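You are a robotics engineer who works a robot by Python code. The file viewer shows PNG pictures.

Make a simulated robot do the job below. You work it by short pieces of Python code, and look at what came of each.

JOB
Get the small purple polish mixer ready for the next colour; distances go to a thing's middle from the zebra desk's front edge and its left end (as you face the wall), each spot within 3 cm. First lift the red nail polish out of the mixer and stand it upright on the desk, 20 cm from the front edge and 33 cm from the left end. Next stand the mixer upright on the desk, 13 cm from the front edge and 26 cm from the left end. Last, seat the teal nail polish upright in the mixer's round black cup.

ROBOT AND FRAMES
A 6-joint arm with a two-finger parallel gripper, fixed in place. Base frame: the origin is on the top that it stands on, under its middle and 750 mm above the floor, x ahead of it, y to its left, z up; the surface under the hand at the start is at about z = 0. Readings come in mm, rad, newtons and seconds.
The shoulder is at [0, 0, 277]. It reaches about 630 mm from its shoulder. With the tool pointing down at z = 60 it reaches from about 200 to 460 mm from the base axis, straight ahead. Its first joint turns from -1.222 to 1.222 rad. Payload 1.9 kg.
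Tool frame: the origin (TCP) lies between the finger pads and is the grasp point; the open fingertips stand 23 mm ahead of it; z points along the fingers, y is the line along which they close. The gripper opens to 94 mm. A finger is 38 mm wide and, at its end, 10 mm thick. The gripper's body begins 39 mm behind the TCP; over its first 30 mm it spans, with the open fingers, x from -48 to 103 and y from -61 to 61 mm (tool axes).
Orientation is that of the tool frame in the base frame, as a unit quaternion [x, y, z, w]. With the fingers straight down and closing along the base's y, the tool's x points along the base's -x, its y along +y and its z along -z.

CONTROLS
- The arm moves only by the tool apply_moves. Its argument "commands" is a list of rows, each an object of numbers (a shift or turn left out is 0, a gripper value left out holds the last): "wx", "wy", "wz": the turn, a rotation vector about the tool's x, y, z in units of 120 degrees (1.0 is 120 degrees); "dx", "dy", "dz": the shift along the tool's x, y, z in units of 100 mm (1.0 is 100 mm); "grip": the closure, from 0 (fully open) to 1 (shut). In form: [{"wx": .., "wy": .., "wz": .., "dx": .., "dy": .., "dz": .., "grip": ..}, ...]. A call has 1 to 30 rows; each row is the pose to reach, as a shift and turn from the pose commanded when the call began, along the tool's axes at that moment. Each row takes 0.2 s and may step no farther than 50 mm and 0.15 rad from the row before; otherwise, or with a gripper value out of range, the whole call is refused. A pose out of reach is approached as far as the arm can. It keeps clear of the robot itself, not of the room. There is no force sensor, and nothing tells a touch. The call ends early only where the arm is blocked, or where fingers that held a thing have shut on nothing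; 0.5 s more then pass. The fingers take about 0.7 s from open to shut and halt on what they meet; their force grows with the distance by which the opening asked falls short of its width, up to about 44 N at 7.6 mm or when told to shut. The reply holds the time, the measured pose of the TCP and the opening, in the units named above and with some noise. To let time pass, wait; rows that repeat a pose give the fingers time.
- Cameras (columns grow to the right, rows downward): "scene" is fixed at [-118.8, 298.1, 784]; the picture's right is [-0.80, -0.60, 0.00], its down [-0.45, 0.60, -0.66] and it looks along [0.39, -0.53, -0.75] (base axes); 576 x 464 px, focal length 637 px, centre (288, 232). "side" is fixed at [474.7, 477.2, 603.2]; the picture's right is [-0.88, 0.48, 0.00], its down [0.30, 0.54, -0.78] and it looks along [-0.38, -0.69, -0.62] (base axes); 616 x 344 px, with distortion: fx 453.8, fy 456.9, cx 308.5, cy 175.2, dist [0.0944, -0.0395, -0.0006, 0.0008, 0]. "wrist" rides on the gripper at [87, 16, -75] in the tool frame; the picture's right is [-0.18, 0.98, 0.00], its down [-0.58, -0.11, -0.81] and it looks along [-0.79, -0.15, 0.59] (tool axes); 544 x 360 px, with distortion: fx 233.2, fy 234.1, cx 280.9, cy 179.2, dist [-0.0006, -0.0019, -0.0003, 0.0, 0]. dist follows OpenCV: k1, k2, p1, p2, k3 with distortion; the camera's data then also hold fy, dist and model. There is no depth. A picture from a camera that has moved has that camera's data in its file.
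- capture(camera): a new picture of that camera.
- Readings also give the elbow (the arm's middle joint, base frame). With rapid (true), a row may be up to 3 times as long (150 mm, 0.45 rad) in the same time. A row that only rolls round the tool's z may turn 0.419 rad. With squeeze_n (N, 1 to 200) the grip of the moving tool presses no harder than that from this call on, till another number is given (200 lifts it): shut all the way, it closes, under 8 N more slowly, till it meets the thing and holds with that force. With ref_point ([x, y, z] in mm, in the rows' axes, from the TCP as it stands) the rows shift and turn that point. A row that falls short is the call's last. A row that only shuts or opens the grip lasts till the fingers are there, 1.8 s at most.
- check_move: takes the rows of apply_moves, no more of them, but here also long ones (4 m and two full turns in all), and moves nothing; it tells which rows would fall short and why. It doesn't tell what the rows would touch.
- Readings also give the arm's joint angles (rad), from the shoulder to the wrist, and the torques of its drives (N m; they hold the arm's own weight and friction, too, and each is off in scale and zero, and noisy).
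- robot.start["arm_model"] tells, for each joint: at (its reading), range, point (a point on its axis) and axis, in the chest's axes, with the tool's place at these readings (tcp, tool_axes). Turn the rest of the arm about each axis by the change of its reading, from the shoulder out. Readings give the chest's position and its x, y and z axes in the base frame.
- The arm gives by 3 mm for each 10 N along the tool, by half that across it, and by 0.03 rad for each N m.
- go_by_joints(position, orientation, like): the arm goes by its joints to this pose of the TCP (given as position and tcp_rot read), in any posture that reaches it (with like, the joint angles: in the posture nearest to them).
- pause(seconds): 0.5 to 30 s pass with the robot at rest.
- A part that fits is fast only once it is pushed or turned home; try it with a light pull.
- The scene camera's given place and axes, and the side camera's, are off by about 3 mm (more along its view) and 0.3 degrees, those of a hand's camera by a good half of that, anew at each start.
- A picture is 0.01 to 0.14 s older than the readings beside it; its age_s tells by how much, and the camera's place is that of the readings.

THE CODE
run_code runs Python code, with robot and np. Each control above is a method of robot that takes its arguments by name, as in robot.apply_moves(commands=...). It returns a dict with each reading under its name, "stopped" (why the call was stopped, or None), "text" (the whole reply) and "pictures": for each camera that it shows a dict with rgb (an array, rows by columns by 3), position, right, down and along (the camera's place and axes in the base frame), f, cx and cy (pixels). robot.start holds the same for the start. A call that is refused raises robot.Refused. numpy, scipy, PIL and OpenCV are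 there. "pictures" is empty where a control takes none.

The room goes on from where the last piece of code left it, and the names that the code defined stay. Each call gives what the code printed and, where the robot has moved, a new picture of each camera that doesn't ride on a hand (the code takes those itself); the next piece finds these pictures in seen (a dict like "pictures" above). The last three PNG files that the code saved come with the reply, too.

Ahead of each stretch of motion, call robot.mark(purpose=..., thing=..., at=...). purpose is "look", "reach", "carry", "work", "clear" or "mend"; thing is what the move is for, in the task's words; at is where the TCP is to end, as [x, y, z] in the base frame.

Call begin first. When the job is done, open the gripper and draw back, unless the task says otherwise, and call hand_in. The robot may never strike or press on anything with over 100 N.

Request:
begin()

```text
The code runs in /workdir/runs/start0.
time: 0.0
position: [316.2, -158.6, 305.4]
tcp_rot: [0.002, 1.0, 0.0, 0.0]
gripper_width: 94.3
joint angles: [0.469, 0.531, 0.0, 1.229, -0.499, 1.655, -0.965]
joint torques: [-0.04, -7.14, 0.24, -3.5, 0.13, 0.1, 0.11]
elbow: [135.4, -70.5, 485.8]
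chest position: [-0.2, 1.0, 276.9]
chest axes: [[1.0, -0.0004, 0.0], [0.0004, 1.0, 0.0], [0.0, 0.0, 1.0]]
at 0 s; pictures: scene, side
```

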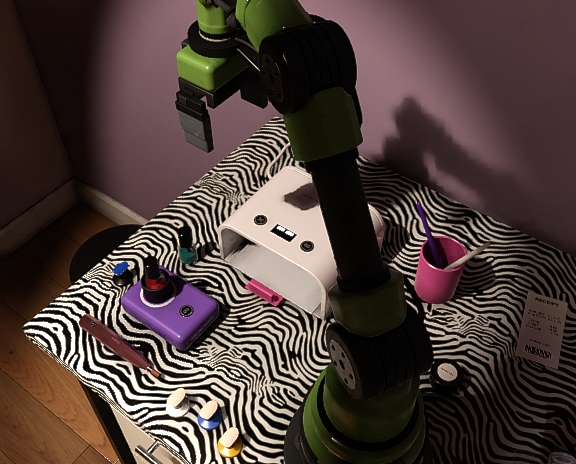

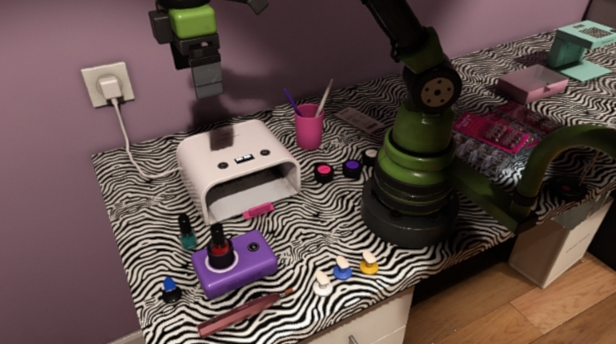

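```python
from PIL import Image
import cv2
print(robot.start.keys())
print(robot.start['arm_model'])
print(robot.start['text'])
P={}
for c in ['scene','side','wrist']:
    r=robot.capture(camera=c)
    p=r['pictures'][c]; P[c]=p
    print(c,{k:v for k,v in p.items() if k!='rgb'})
    im=Image.fromarray(p['rgb']); im.resize((im.width*3,im.height*3),Image.LANCZOS).save(c+'.png')
```

```text
dict_keys(['stopped', 'text', 'time', 'position', 'tcp_rot', 'gripper_width', 'joint angles', 'joint torques', 'elbow', 'chest position', 'chest axes', 'pictures', 'arm_model'])
{'at': [0.46984, 0.53023, 0.0, 1.22801, -0.49847, 1.6544, -0.96534], 'range': [[-1.18682, 1.18682], [-1.46608, 2.05949], [0.0, 0.0], [0.03491, 2.56563], [-2.86234, 2.86234], [-2.86234, 2.86234], [-3.00197, 3.00197]], 'point': [[0.0, 0.0, -107.0], [0.0, 0.0, 0.0], [34.8, -17.7, 66.7], [134.9, -68.5, 209.9], [195.6, -99.4, 221.8], [316.2, -160.6, 196.1], [316.3, -160.6, 136.1]], 'axis': [[0.0, 0.0, -1.0], [0.4528, 0.8916, 0.0], [0.0, 0.0, 0.0], [0.4528, 0.8916, 0.0], [0.876, -0.4449, -0.1863], [0.7137, 0.4905, -0.5], [0.0009, -0.0009, -1.0]], 'slides': [False, False, False, False, False, False, False], 'tcp': [316.4, -160.7, 29.1], 'tool_axes': [[-1.0, 0.0026, -0.0009], [0.0026, 1.0, -0.0009], [0.0009, -0.0009, -1.0]]}
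time: 0.0
position: [316.2, -158.6, 305.4]
tcp_rot: [0.002, 1.0, 0.0, 0.0]
gripper_width: 94.3
joint angles: [0.469, 0.531, 0.0, 1.229, -0.499, 1.655, -0.965]
joint torques: [-0.04, -7.14, 0.24, -3.5, 0.13, 0.1, 0.11]
elbow: [135.4, -70.5, 485.8]
chest position: [-0.2, 1.0, 276.9]
chest axes: [[1.0, -0.0004, 0.0], [0.0004, 1.0, 0.0], [0.0, 0.0, 1.0]]
scene {'position': array([-118.8,  298.1,  784. ]), 'right': array([-0.8032, -0.5956,  0.    ]), 'down': array([-0.4484,  0.6047, -0.6582]), 'along': array([ 0.3921, -0.5287, -0.7528]), 'f': 637.4, 'cx': 288.0, 'cy': 232.0, 'age_s': 0.05}
side {'position': array([474.7, 477.2, 603.2]), 'right': array([-0.8762,  0.482 ,  0.    ]), 'down': array([ 0.2993,  0.5441, -0.7839]), 'along': array([-0.3778, -0.6868, -0.6209]), 'f': 453.8, 'cx': 308.5, 'cy': 175.2, 'fy': 456.9, 'dist': array([ 0.0944, -0.0395, -0.0006,  0.0008,  0.    ]), 'model': 'radial', 'age_s': 0.032}
wrist {'position': array([ 229.7, -143.9,  379.5]), 'right': array([ 1.859e-01,  9.825e-01, -5.000e-04]), 'down': array([ 0.5817, -0.1095,  0.806 ]), 'along': array([ 0.792 , -0.1501, -0.5919]), 'f': 233.2, 'cx': 280.9, 'cy': 179.2, 'fy': 234.1, 'dist': array([-0.0006, -0.0019, -0.0003,  0.    ,  0.    ]), 'model': 'radial', 'age_s': 0.032}
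at 0 s; pictures: scene.png, side.png, wrist.png
```

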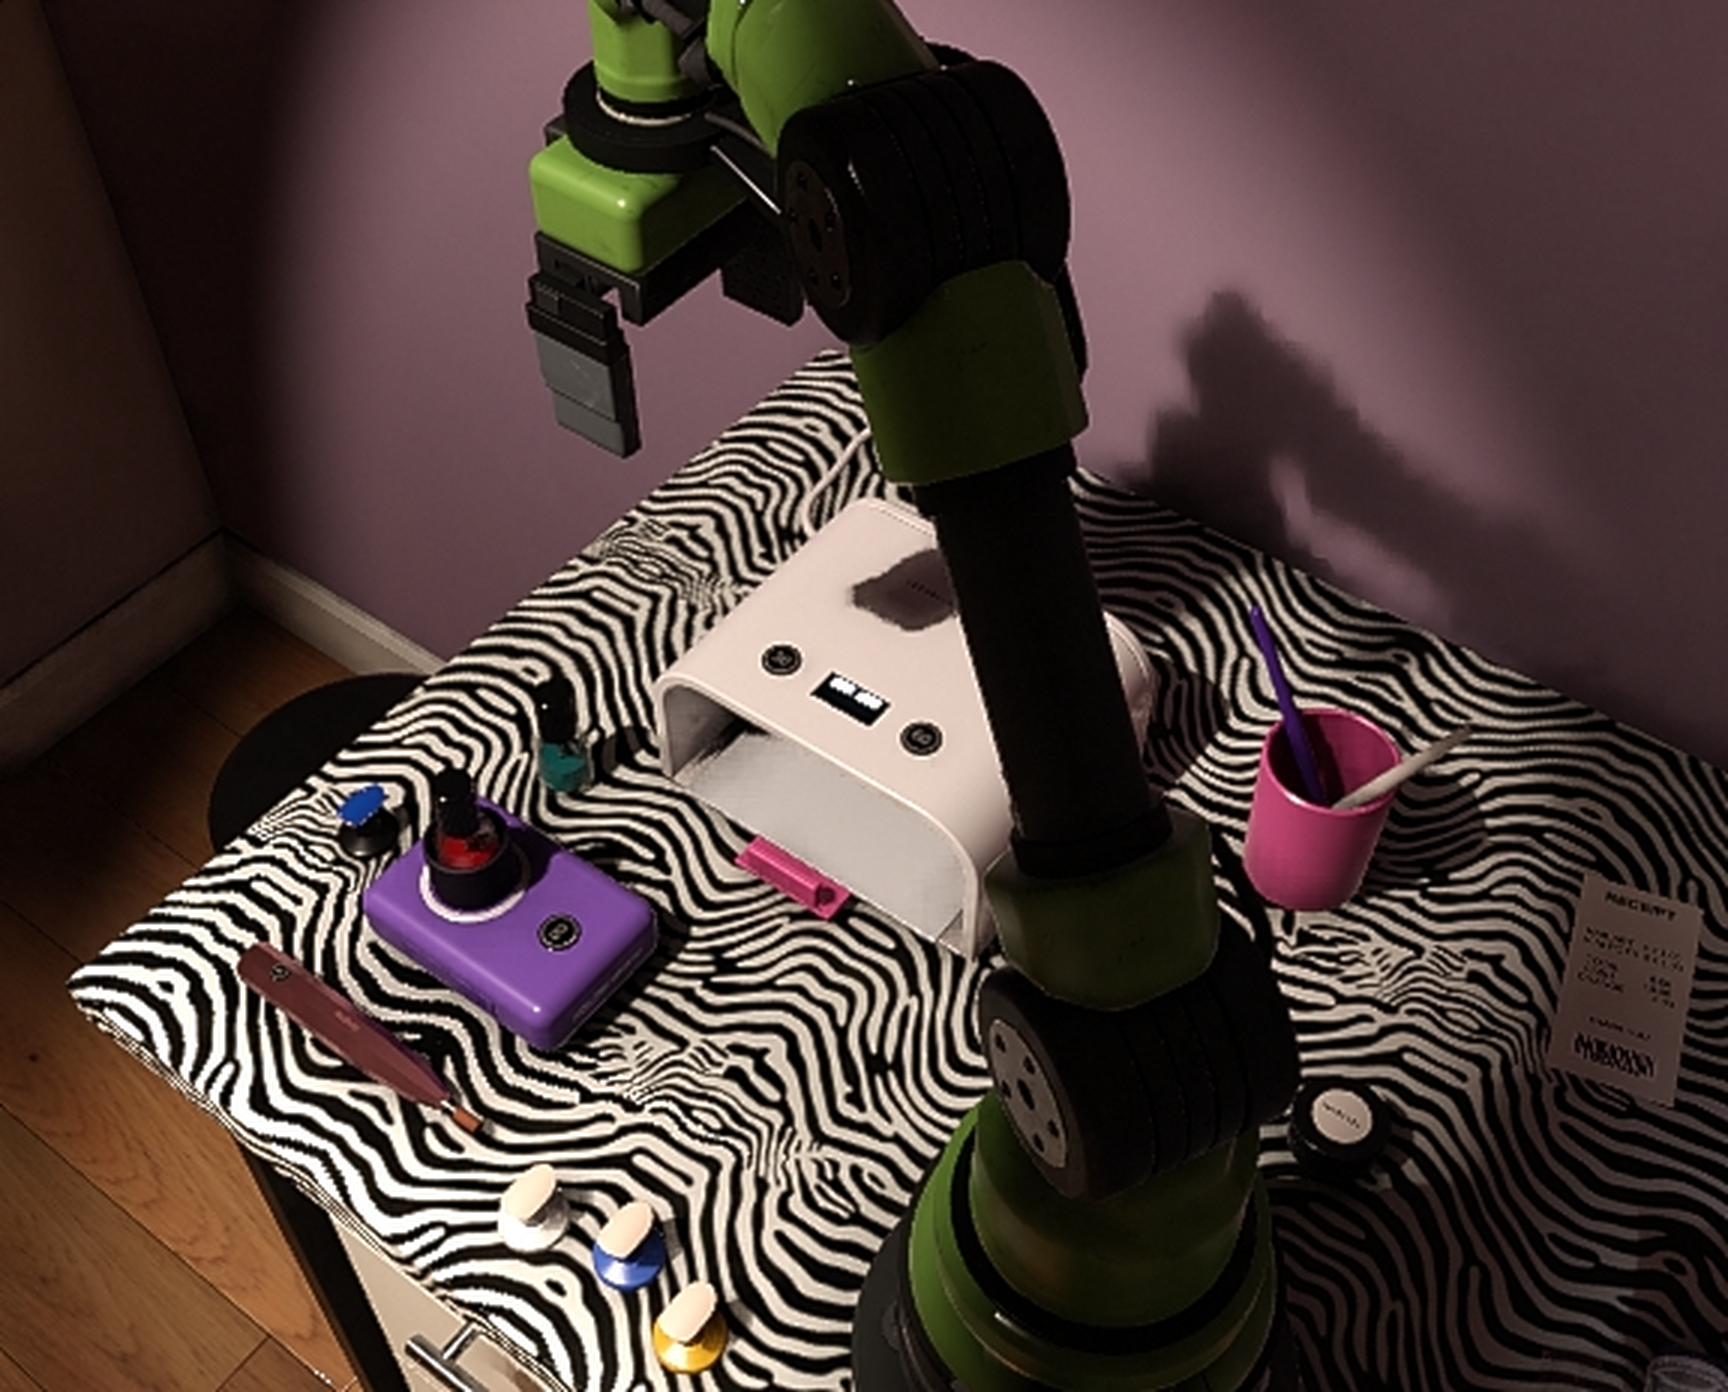

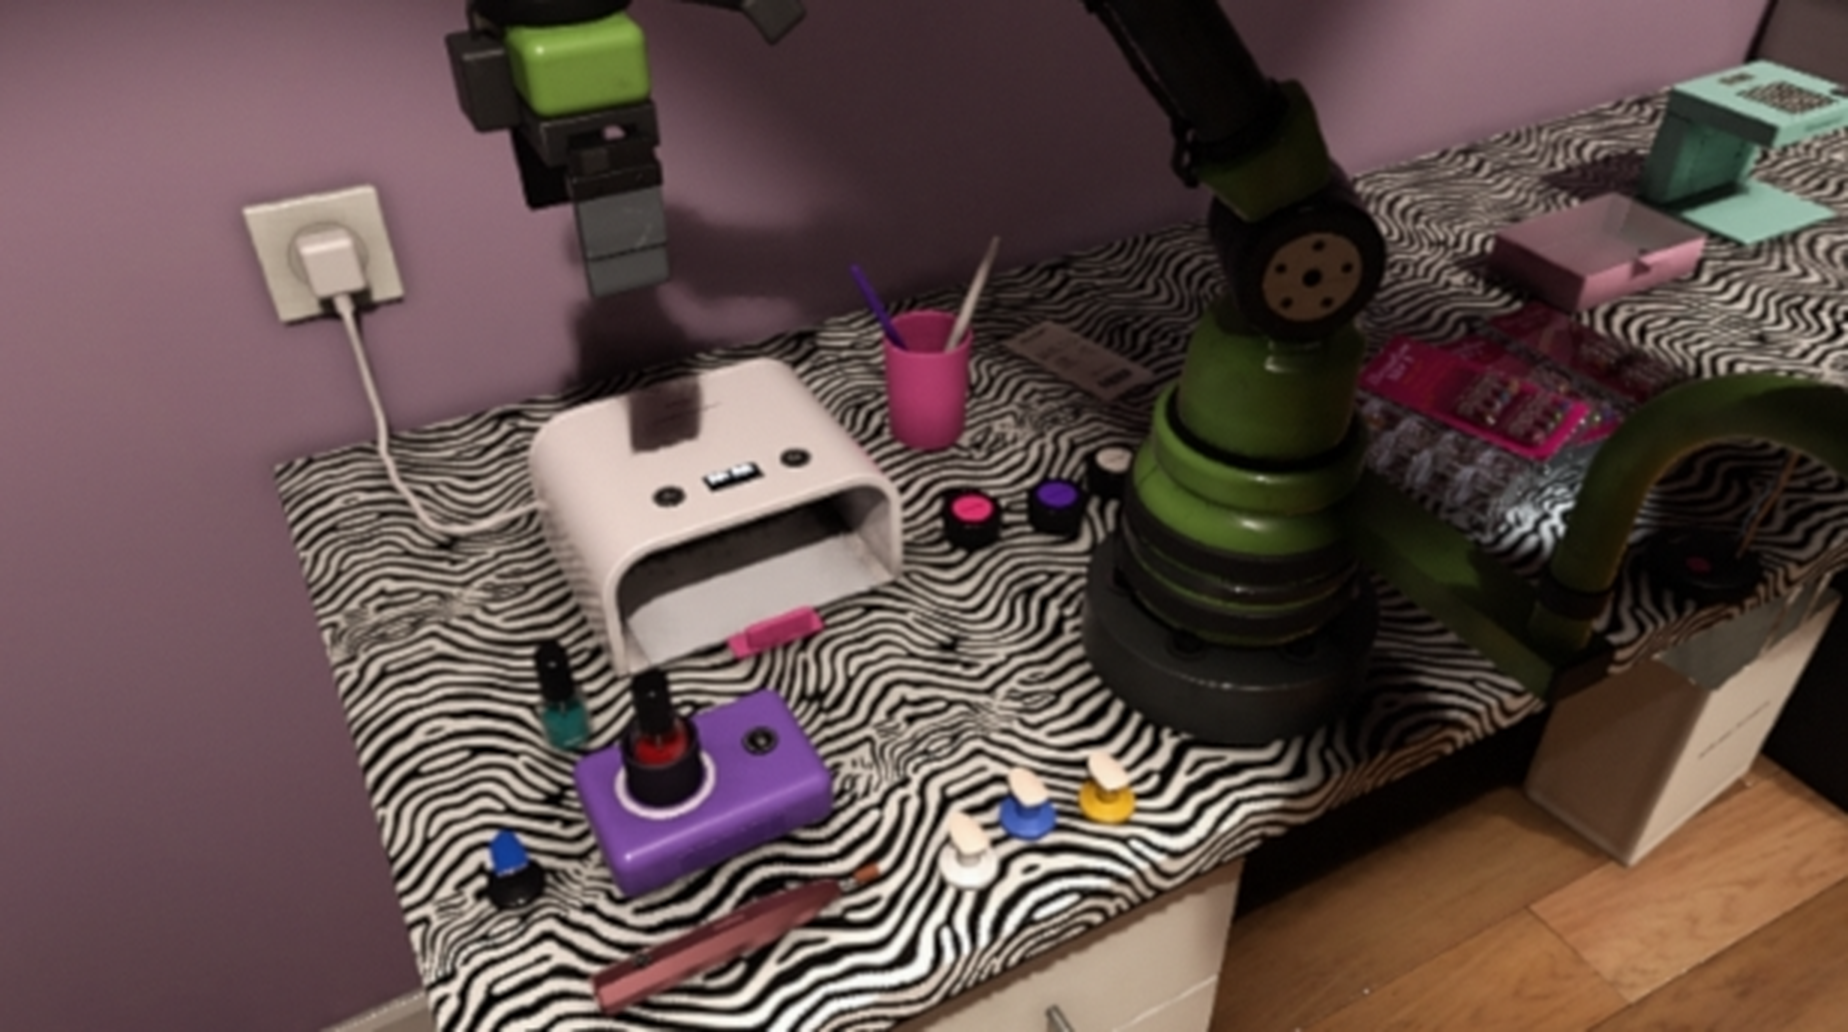

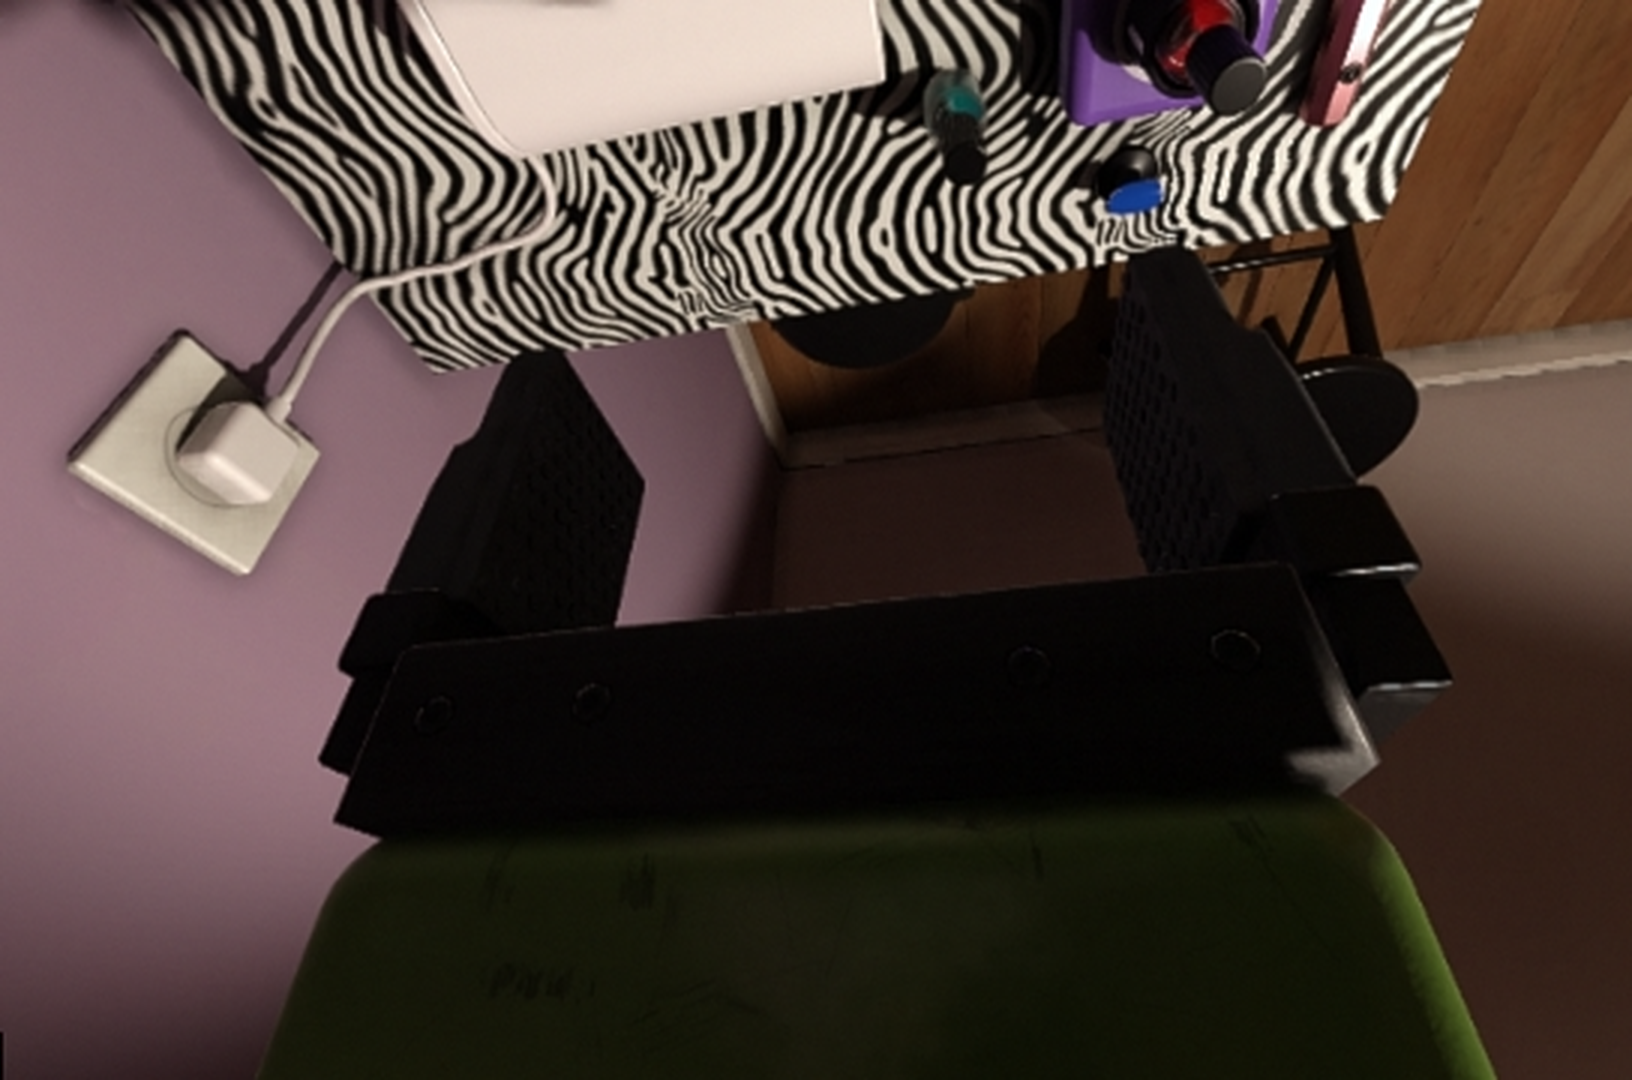

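```python
from scipy.spatial.transform import Rotation as Rot
from PIL import ImageDraw
def Kd(p):
    K=np.array([[p['f'],0,p['cx']],[0,p.get('fy',p['f']),p['cy']],[0,0,1.]])
    return K,np.array(p.get('dist',np.zeros(5)),float)
def Rc(p): return np.stack([p['right'],p['down'],p['along']],1)
def ray(p,u,v):
    K,d=Kd(p)
    xy=cv2.undistortPoints(np.array([[[u,v]]],float),K,d)[0,0]
    r=Rc(p)@np.array([xy[0],xy[1],1]); return np.array(p['position'],float),r/np.linalg.norm(r)
def onz(p,u,v,z=0):
    o,r=ray(p,u,v); return o+r*(z-o[2])/r[2]
def proj(p,X):
    X=np.atleast_2d(np.array(X,float)); K,d=Kd(p)
    Xc=np.linalg.solve(Rc(p),(X-p['position']).T).T
    return cv2.projectPoints(Xc,np.zeros(3),np.zeros(3),K,d)[0][:,0]
def tri(obs):
    A=np.zeros((3,3));b=np.zeros(3)
    for p,u,v in obs:
        o,r=ray(p,u,v);M=np.eye(3)-np.outer(r,r);A+=M;b+=M@o
    X=np.linalg.solve(A,b)
    return X.round(1),[(proj(p,X)[0]-[u,v]).round(1) for p,u,v in obs]
def crop(p,box,s,name=None,gamma=1.0,lines=(),grid=10):
    # pixel coordinates: pixel i covers [i,i+1) -> continuous coords
    x0,y0,x1,y1=box
    a=(255*(p['rgb']/255.)**gamma).astype(np.uint8)
    im=Image.fromarray(a).crop(box).resize(((x1-x0)*s,(y1-y0)*s),Image.BICUBIC)
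    d=ImageDraw.Draw(im)
    for x in range((x0//grid+1)*grid,x1,grid):
        d.line([((x-x0)*s,0),((x-x0)*s,8)],fill='yellow'); d.text(((x-x0)*s+2,8),str(x),fill='yellow')
    for y in range((y0//grid+1)*grid,y1,grid):
        d.line([(0,(y-y0)*s),(8,(y-y0)*s)],fill='yellow'); d.text((10,(y-y0)*s-5),str(y),fill='yellow')
    for L,col in lines:
        uv=proj(p,L); pts=[((u-x0)*s,(v-y0)*s) for u,v in uv]
        if len(pts)==1: d.ellipse([pts[0][0]-3,pts[0][1]-3,pts[0][0]+3,pts[0][1]+3],outline=col)
        else: d.line(pts,fill=col,width=1)
    if name: im.save(name)
    return im
def avgcap(c,n=8):
    ps=[robot.capture(camera=c)['pictures'][c] for i in range(n)]
    p=dict(ps[-1]); p['rgb']=np.mean([q['rgb'].astype(float) for q in ps],0)
    for k in ['position','right','down','along']: p[k]=np.mean([q[k] for q in ps],0)
    return p
P={c:avgcap(c) for c in ['scene','side','wrist']}
crop(P['scene'],(100,210,240,360),8,'a.png',0.6)
crop(P['side'],(150,200,290,310),9,'b.png',0.6)
crop(P['wrist'],(290,0,500,100),7,'c.png',0.6)
print(onz(P['scene'],22.5,329.5),onz(P['wrist'],461,72),onz(P['wrist'],146,124),onz(P['side'],91.5,155.5))
```

```text
[ 4.85698633e+02  1.25301071e+02 -1.13686838e-13] [493.75532129 116.53133487   0.        ] [ 495.4105304 -480.2908461    0.       ] [ 496.41179381 -483.4903989     0.        ]
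at 0 s; pictures: a.png, b.png, c.png
```

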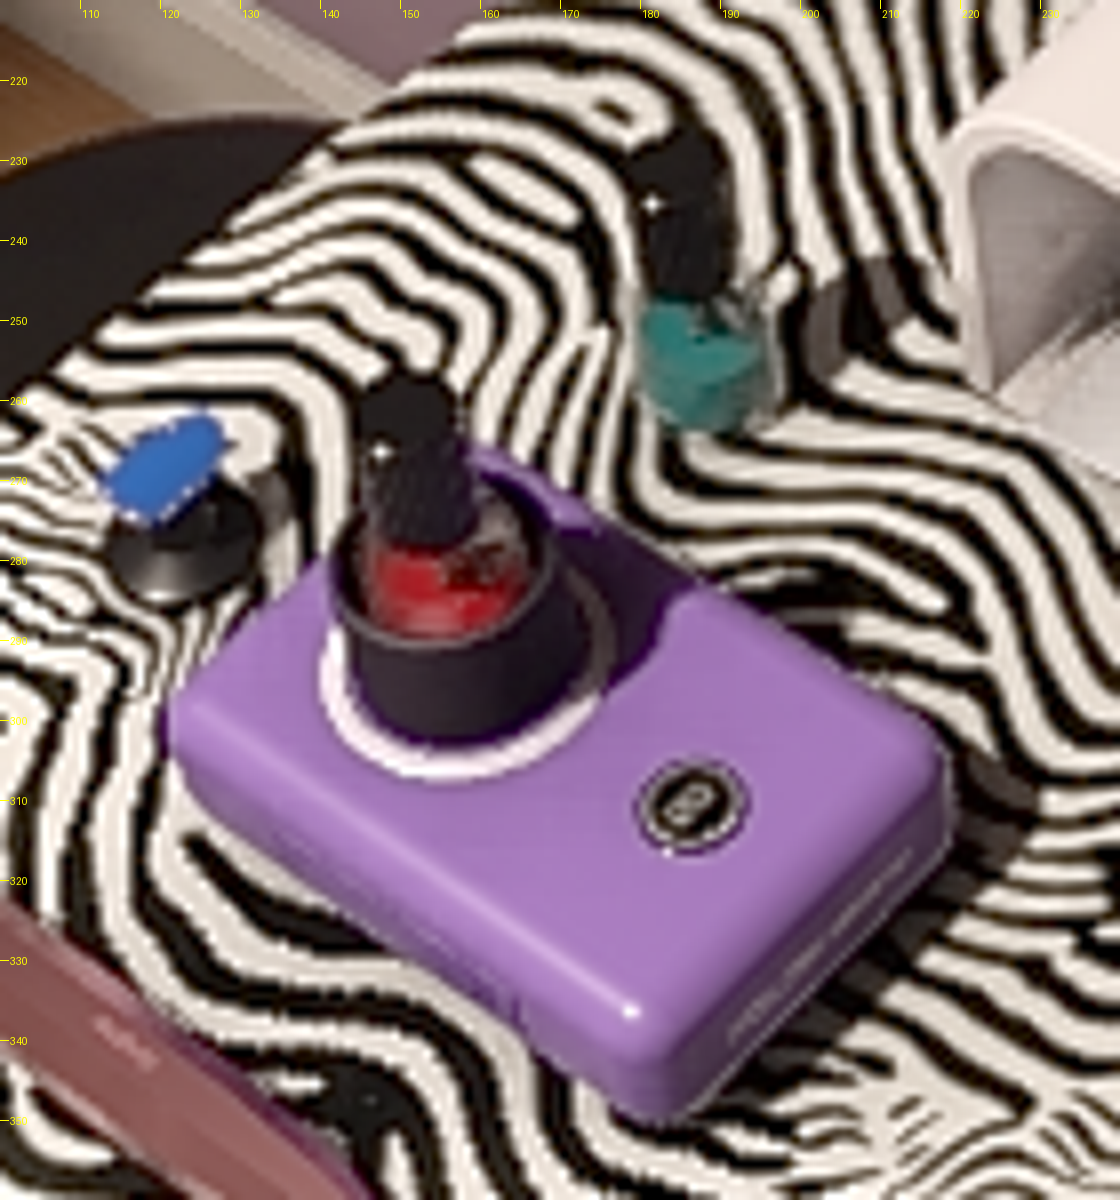

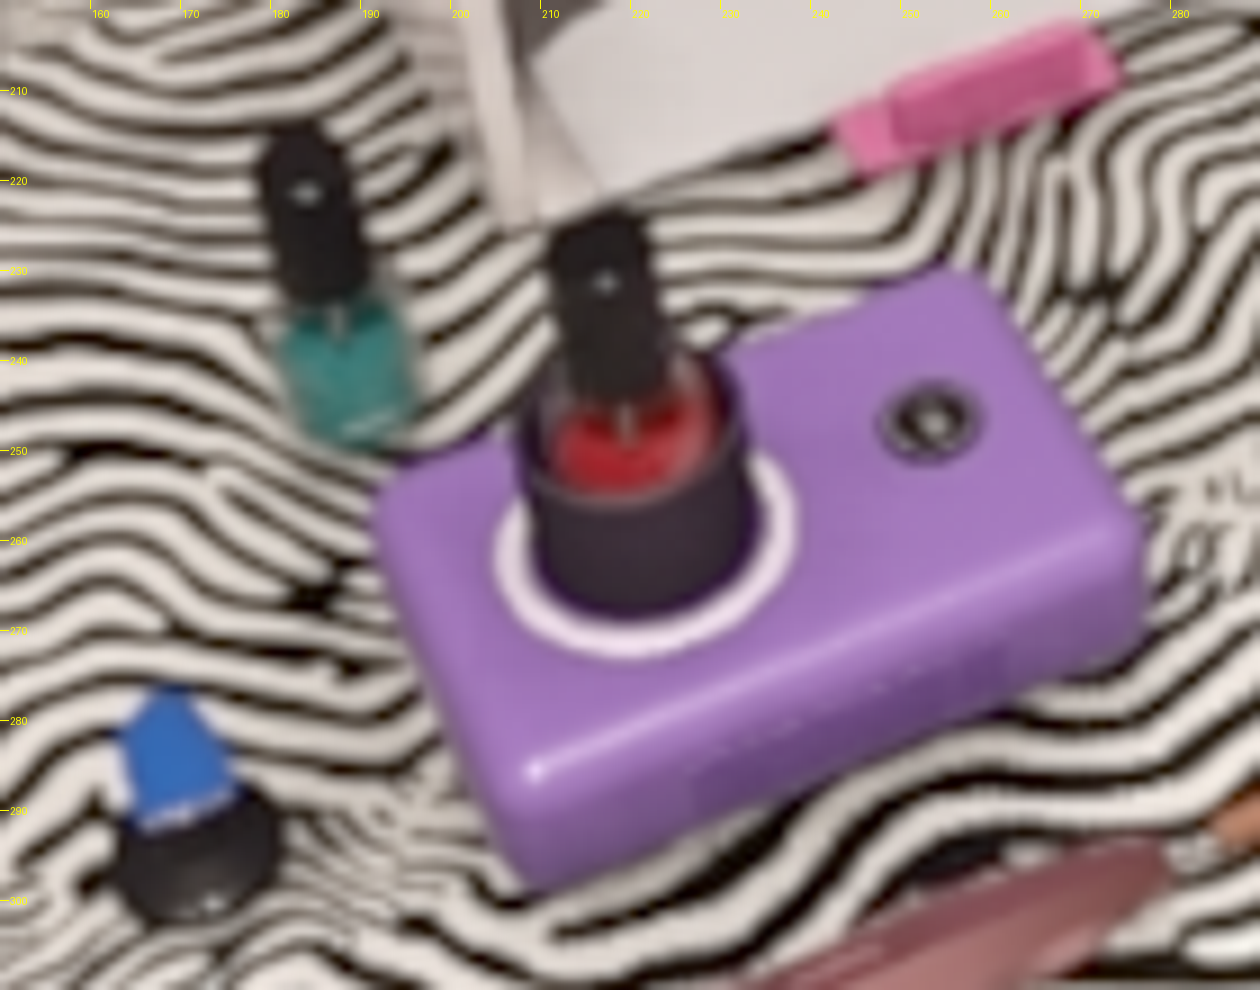

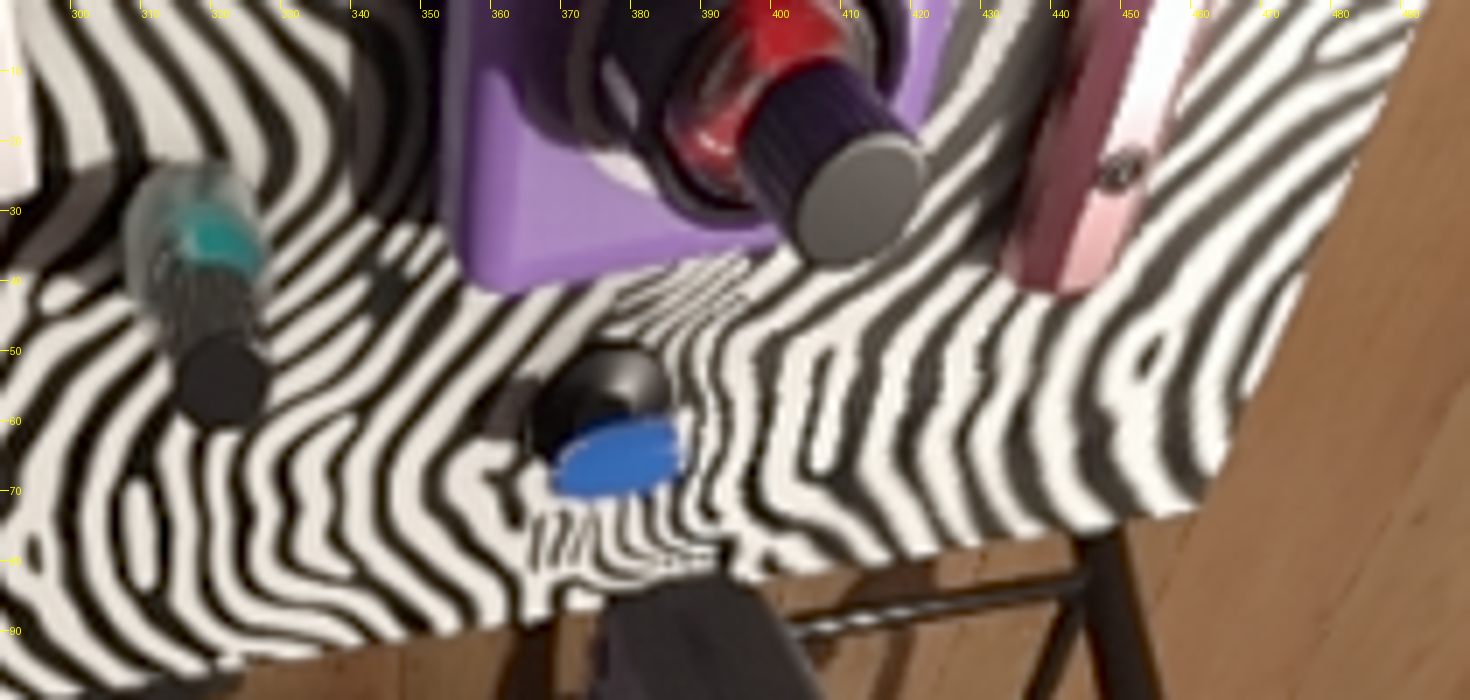

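```python
S,D,W=P['scene'],P['side'],P['wrist']
def s_(x,y): return (S,100+x/8,210+y/8)
def d_(x,y): return (D,150+x/9,200+y/9)
def w_(x,y): return (W,290+x/7,y/7)
print('red top',tri([s_(404,412),d_(600,245),w_(858,200)]))
print('teal top',tri([s_(675,168),d_(303,155),w_(221,384)]))
print('button',tri([s_(692,806),d_(930,422)]))
print('ring',tri([s_(467,660),d_(646,540)]))
print('blue nail',tri([s_(165,468),d_(175,760),w_(618,461)]))
print('drill button',tri([(S,280/3,973/3),(D,642/3,960/3),w_(1120,173)]))
print('lamp btn',tri([(S,781/3,659/3),(D,668/3,496/3)]),tri([(S,921/3,738/3),(D,794/3,457/3)]))
def ortho(p,z=0,xr=(-50,550),yr=(-300,180),s=2,name=None):
    xs=np.arange(xr[1],xr[0],-1/s); ys=np.arange(yr[0],yr[1],1/s)
    X,Y=np.meshgrid(xs,ys); pts=np.stack([X.ravel(),Y.ravel(),np.full(X.size,z)],1)
    uv=(proj(p,pts)-0.5).reshape(X.shape+(2,)).astype(np.float32)
    a=cv2.remap((255*(p['rgb']/255.)**0.7).astype(np.uint8),uv[...,0],uv[...,1],cv2.INTER_CUBIC)
    im=Image.fromarray(a); d=ImageDraw.Draw(im)
    for x in range(xr[0]//50*50,xr[1],50): d.line([((xr[1]-x)*s,0),((xr[1]-x)*s,im.height)],fill=(0,255,255)); d.text(((xr[1]-x)*s+2,2),str(x),fill='red')
    for y in range(yr[0]//50*50,yr[1],50): d.line([(0,(y-yr[0])*s),(im.width,(y-yr[0])*s)],fill=(0,255,255)); d.text((2,(y-yr[0])*s+2),str(y),fill='red')
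    if name: im.save(name)
    return im
ortho(S,name='a.png');ortho(D,name='b.png')
```

```text
red top (array([356.9, -26.9, 105. ]), [array([-0.7, -2.3]), array([0.9, 1.1]), array([-0.1, -1.8])])
teal top (array([ 387.5, -119.6,   62.8]), [array([-0.9, -2.2]), array([0.8, 1. ]), array([-0.4, -1.6])])
button (array([301.5, -27.7,  31.9]), [array([ 0.2, -1.4]), array([0.8, 0.8])])
ring (array([357.2, -27.9,  29.9]), [array([ 0.2, -1.5]), array([0.9, 0.9])])
blue nail (array([443.3, -30.1,  19.7]), [array([-1. , -1.9]), array([1.2, 0.8]), array([-0.5, -1. ])])
drill button (array([403.7,  61.4,  14.9]), [array([-0.8, -2. ]), array([0.9, 0.9]), array([-0.2, -1.3])])
lamp btn (array([ 289.6, -184.7,   93.8]), [array([ 0.1, -1.8]), array([1. , 1.1])]) (array([ 205. , -183.9,   94.5]), [array([ 0.1, -1.9]), array([0.9, 1. ])])
at 0 s; pictures: a.png, b.png
```

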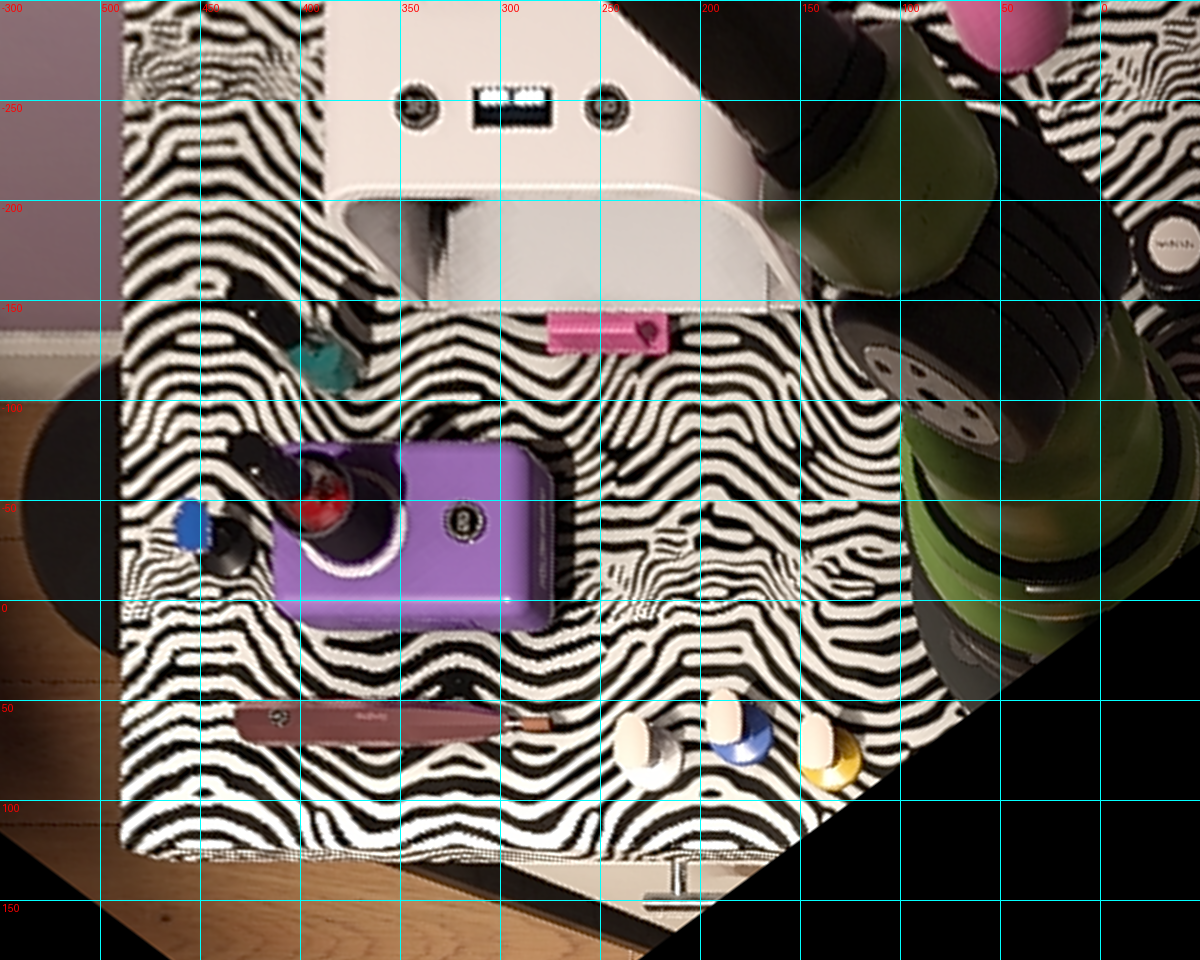

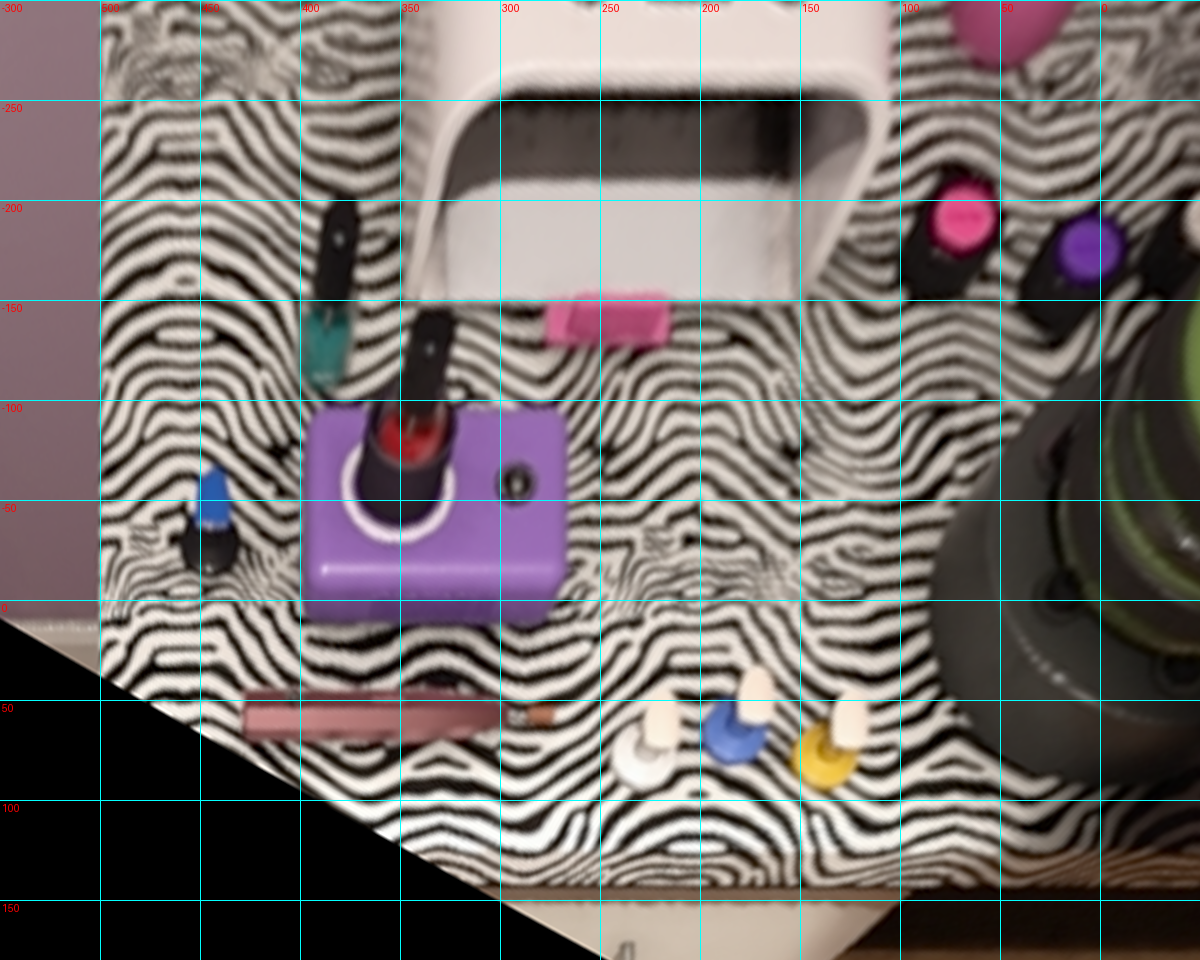

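```python
from scipy.optimize import least_squares
def orthog(p,xr,yr,z=0,s=1):
    xs=np.arange(xr[0],xr[1],1/s); ys=np.arange(yr[0],yr[1],1/s)
    X,Y=np.meshgrid(xs,ys); pts=np.stack([X.ravel(),Y.ravel(),np.full(X.size,z)],1)
    uv=(proj(p,pts)-0.5).reshape(X.shape+(2,)).astype(np.float32)
    g=(p['rgb'].astype(np.float32).mean(2)/255)
    a=cv2.remap(g,uv[...,0],uv[...,1],cv2.INTER_CUBIC)
    dep=((pts-p['position'])@p['along']).reshape(X.shape)
    ok=(uv[...,0]>1)&(uv[...,1]>1)&(uv[...,0]<g.shape[1]-2)&(uv[...,1]<g.shape[0]-2)&(dep>10)
    return cv2.GaussianBlur(a,(0,0),0.8),ok
def match(p,q,xr=(-250,520),yr=(-500,140),h=16,m=12,step=20,th=0.85):
    A,oa=orthog(p,xr,yr);B,ob=orthog(q,xr,yr);out=[]
    for j in range(h+m,A.shape[0]-h-m,step):
        for i in range(h+m,A.shape[1]-h-m,step):
            x,y=xr[0]+i,yr[0]+j
            if x>478 or y>102 or y<-462: continue
            if not(oa[j-h:j+h+1,i-h:i+h+1].all() and ob[j-h-4:j+h+5,i-h-4:i+h+5].all()): continue
            T=A[j-h:j+h+1,i-h:i+h+1]
            if T.std()<0.25*T.mean() or T.std()<0.03: continue
            gy,gx=np.gradient(T); ev=np.linalg.eigvalsh([[np.sum(gx*gx),np.sum(gx*gy)],[np.sum(gx*gy),np.sum(gy*gy)]])
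            if ev[0]/ev[1]<0.1: continue
            R=cv2.matchTemplate(B[j-h-m:j+h+m+1,i-h-m:i+h+m+1],T,cv2.TM_CCOEFF_NORMED)
            b,a=np.unravel_index(R.argmax(),R.shape)
            if R[b,a]<th or a in(0,2*m) or b in (0,2*m): continue
            g=np.array([R[b,a+1]-R[b,a-1],R[b+1,a]-R[b-1,a]])/2
            hxy=(R[b+1,a+1]-R[b+1,a-1]-R[b-1,a+1]+R[b-1,a-1])/4
            H=np.array([[R[b,a+1]+R[b,a-1]-2*R[b,a],hxy],[hxy,R[b+1,a]+R[b-1,a]-2*R[b,a]]])
            d=-np.linalg.solve(H,g)
            if abs(d).max()>1.5: continue
            x2,y2=x+a-m+d[0],y+b-m+d[1]
            out.append(np.r_[proj(p,[x,y,0])[0],proj(q,[x2,y2,0])[0],x,y,x2-x,y2-y])
    return np.array(out)
M=[]
for a,b in [('scene','side'),('scene','wrist'),('side','wrist')]:
    m=match(P[a],P[b]); M.append((a,P[a],b,P[b],m)); print(a,b,len(m),np.median(m[:,6:],0))
def corr(p,x):
    q=dict(p); R=Rc(p); U,_,Vt=np.linalg.svd(R); R=U@Vt
    q['position']=p['position']+R@x[:3]; R2=R@Rot.from_rotvec(np.radians(x[3:6])).as_matrix()
    q['right'],q['down'],q['along']=R2.T; return q
def onzs(p,uv,z=0):
    K,d=Kd(p); xy=cv2.undistortPoints(np.ascontiguousarray(uv,float).reshape(-1,1,2),K,d)[:,0]
    r=np.c_[xy,np.ones(len(xy))]@Rc(p).T; o=p['position']; return o+r*((z-o[2])/r[:,2])[:,None]
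idx={'scene':0,'side':6,'wrist':12}
sig=np.array([2,2,4,.2,.2,.2]*2+[1.1,1.1,2.2,.15,.15,.15])
def res(x):
    o=[x/sig]
    for a,pa,b,pb,m in M:
        e=onzs(corr(pa,x[idx[a]:idx[a]+6]),m[:,:2])-onzs(corr(pb,x[idx[b]:idx[b]+6]),m[:,2:4])
        e=e[:,:2].ravel()/0.7
        o.append(np.sign(e)*np.sqrt(2*np.log1p(e*e/2)))
    return np.concatenate(o)
sol=least_squares(res,np.zeros(18)); cal=sol.x; print(cal.reshape(3,6).round(2), np.median(abs(sol.fun[18:]))*.7)
print(np.sqrt(np.diag(np.linalg.inv(sol.jac.T@sol.jac))).reshape(3,6).round(2))
def C(p,c): return corr(p,cal[idx[c]:idx[c]+6])
S,D,W=[C(P[c],c) for c in ['scene','side','wrist']]
print('red top',tri([s_(404,412),d_(600,245),w_(858,200)]))
print('teal top',tri([s_(675,168),d_(303,155),w_(221,384)]))
print('button',tri([s_(692,806),d_(930,422)]))
print('ring',tri([s_(467,660),d_(646,540)]))
print('blue nail',tri([s_(165,468),d_(175,760),w_(618,461)]))
print(onz(S,22.5,329.5),onz(W,461.3,72.5),onz(W,146,124),onz(D,91.5,155.5))
ortho(S,name='a.png');ortho(D,name='b.png');ortho(W,name='c.png')
```

```text
scene side 116 [ 7.10623119 -1.58246793]
scene wrist 58 [ 7.62766615 -4.75340442]
side wrist 59 [-1.59447899 -1.41464272]
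[[-0.14 -2.6   0.4   0.19 -0.16  0.07]
 [ 1.05  0.82  6.84  0.11 -0.16  0.04]
 [ 0.52  0.67 -2.46 -0.15 -0.09  0.14]] 0.08064728297436642
[[1.39 1.21 2.5  0.06 0.09 0.08]
 [1.37 0.9  2.32 0.06 0.08 0.06]
 [0.98 0.93 1.28 0.11 0.1  0.07]]
red top (array([357.5, -26.5, 109.5]), [array([ 0.2, -0.1]), array([0. , 0.1]), array([0.2, 0. ])])
teal top (array([ 387.8, -118.8,   67.6]), [array([ 0. , -0.1]), array([-0. ,  0.1]), array([ 0.1, -0.2])])
button (array([303.4, -26.4,  38.5]), [array([-0.,  0.]), array([-0., -0.])])
ring (array([358.3, -26.3,  37.2]), [array([ 0., -0.]), array([0., 0.])])
blue nail (array([443.2, -29.7,  25.4]), [array([ 0.1, -0. ]), array([0.1, 0. ]), array([-0. ,  0.1])])
[ 4.93943318e+02  1.22488729e+02 -1.13686838e-13] [497.09937317 119.70754943   0.        ] [ 495.88503288 -482.29987811    0.        ] [ 495.44252972 -485.22470842    0.        ]
at 0 s; pictures: a.png, b.png, c.png
```

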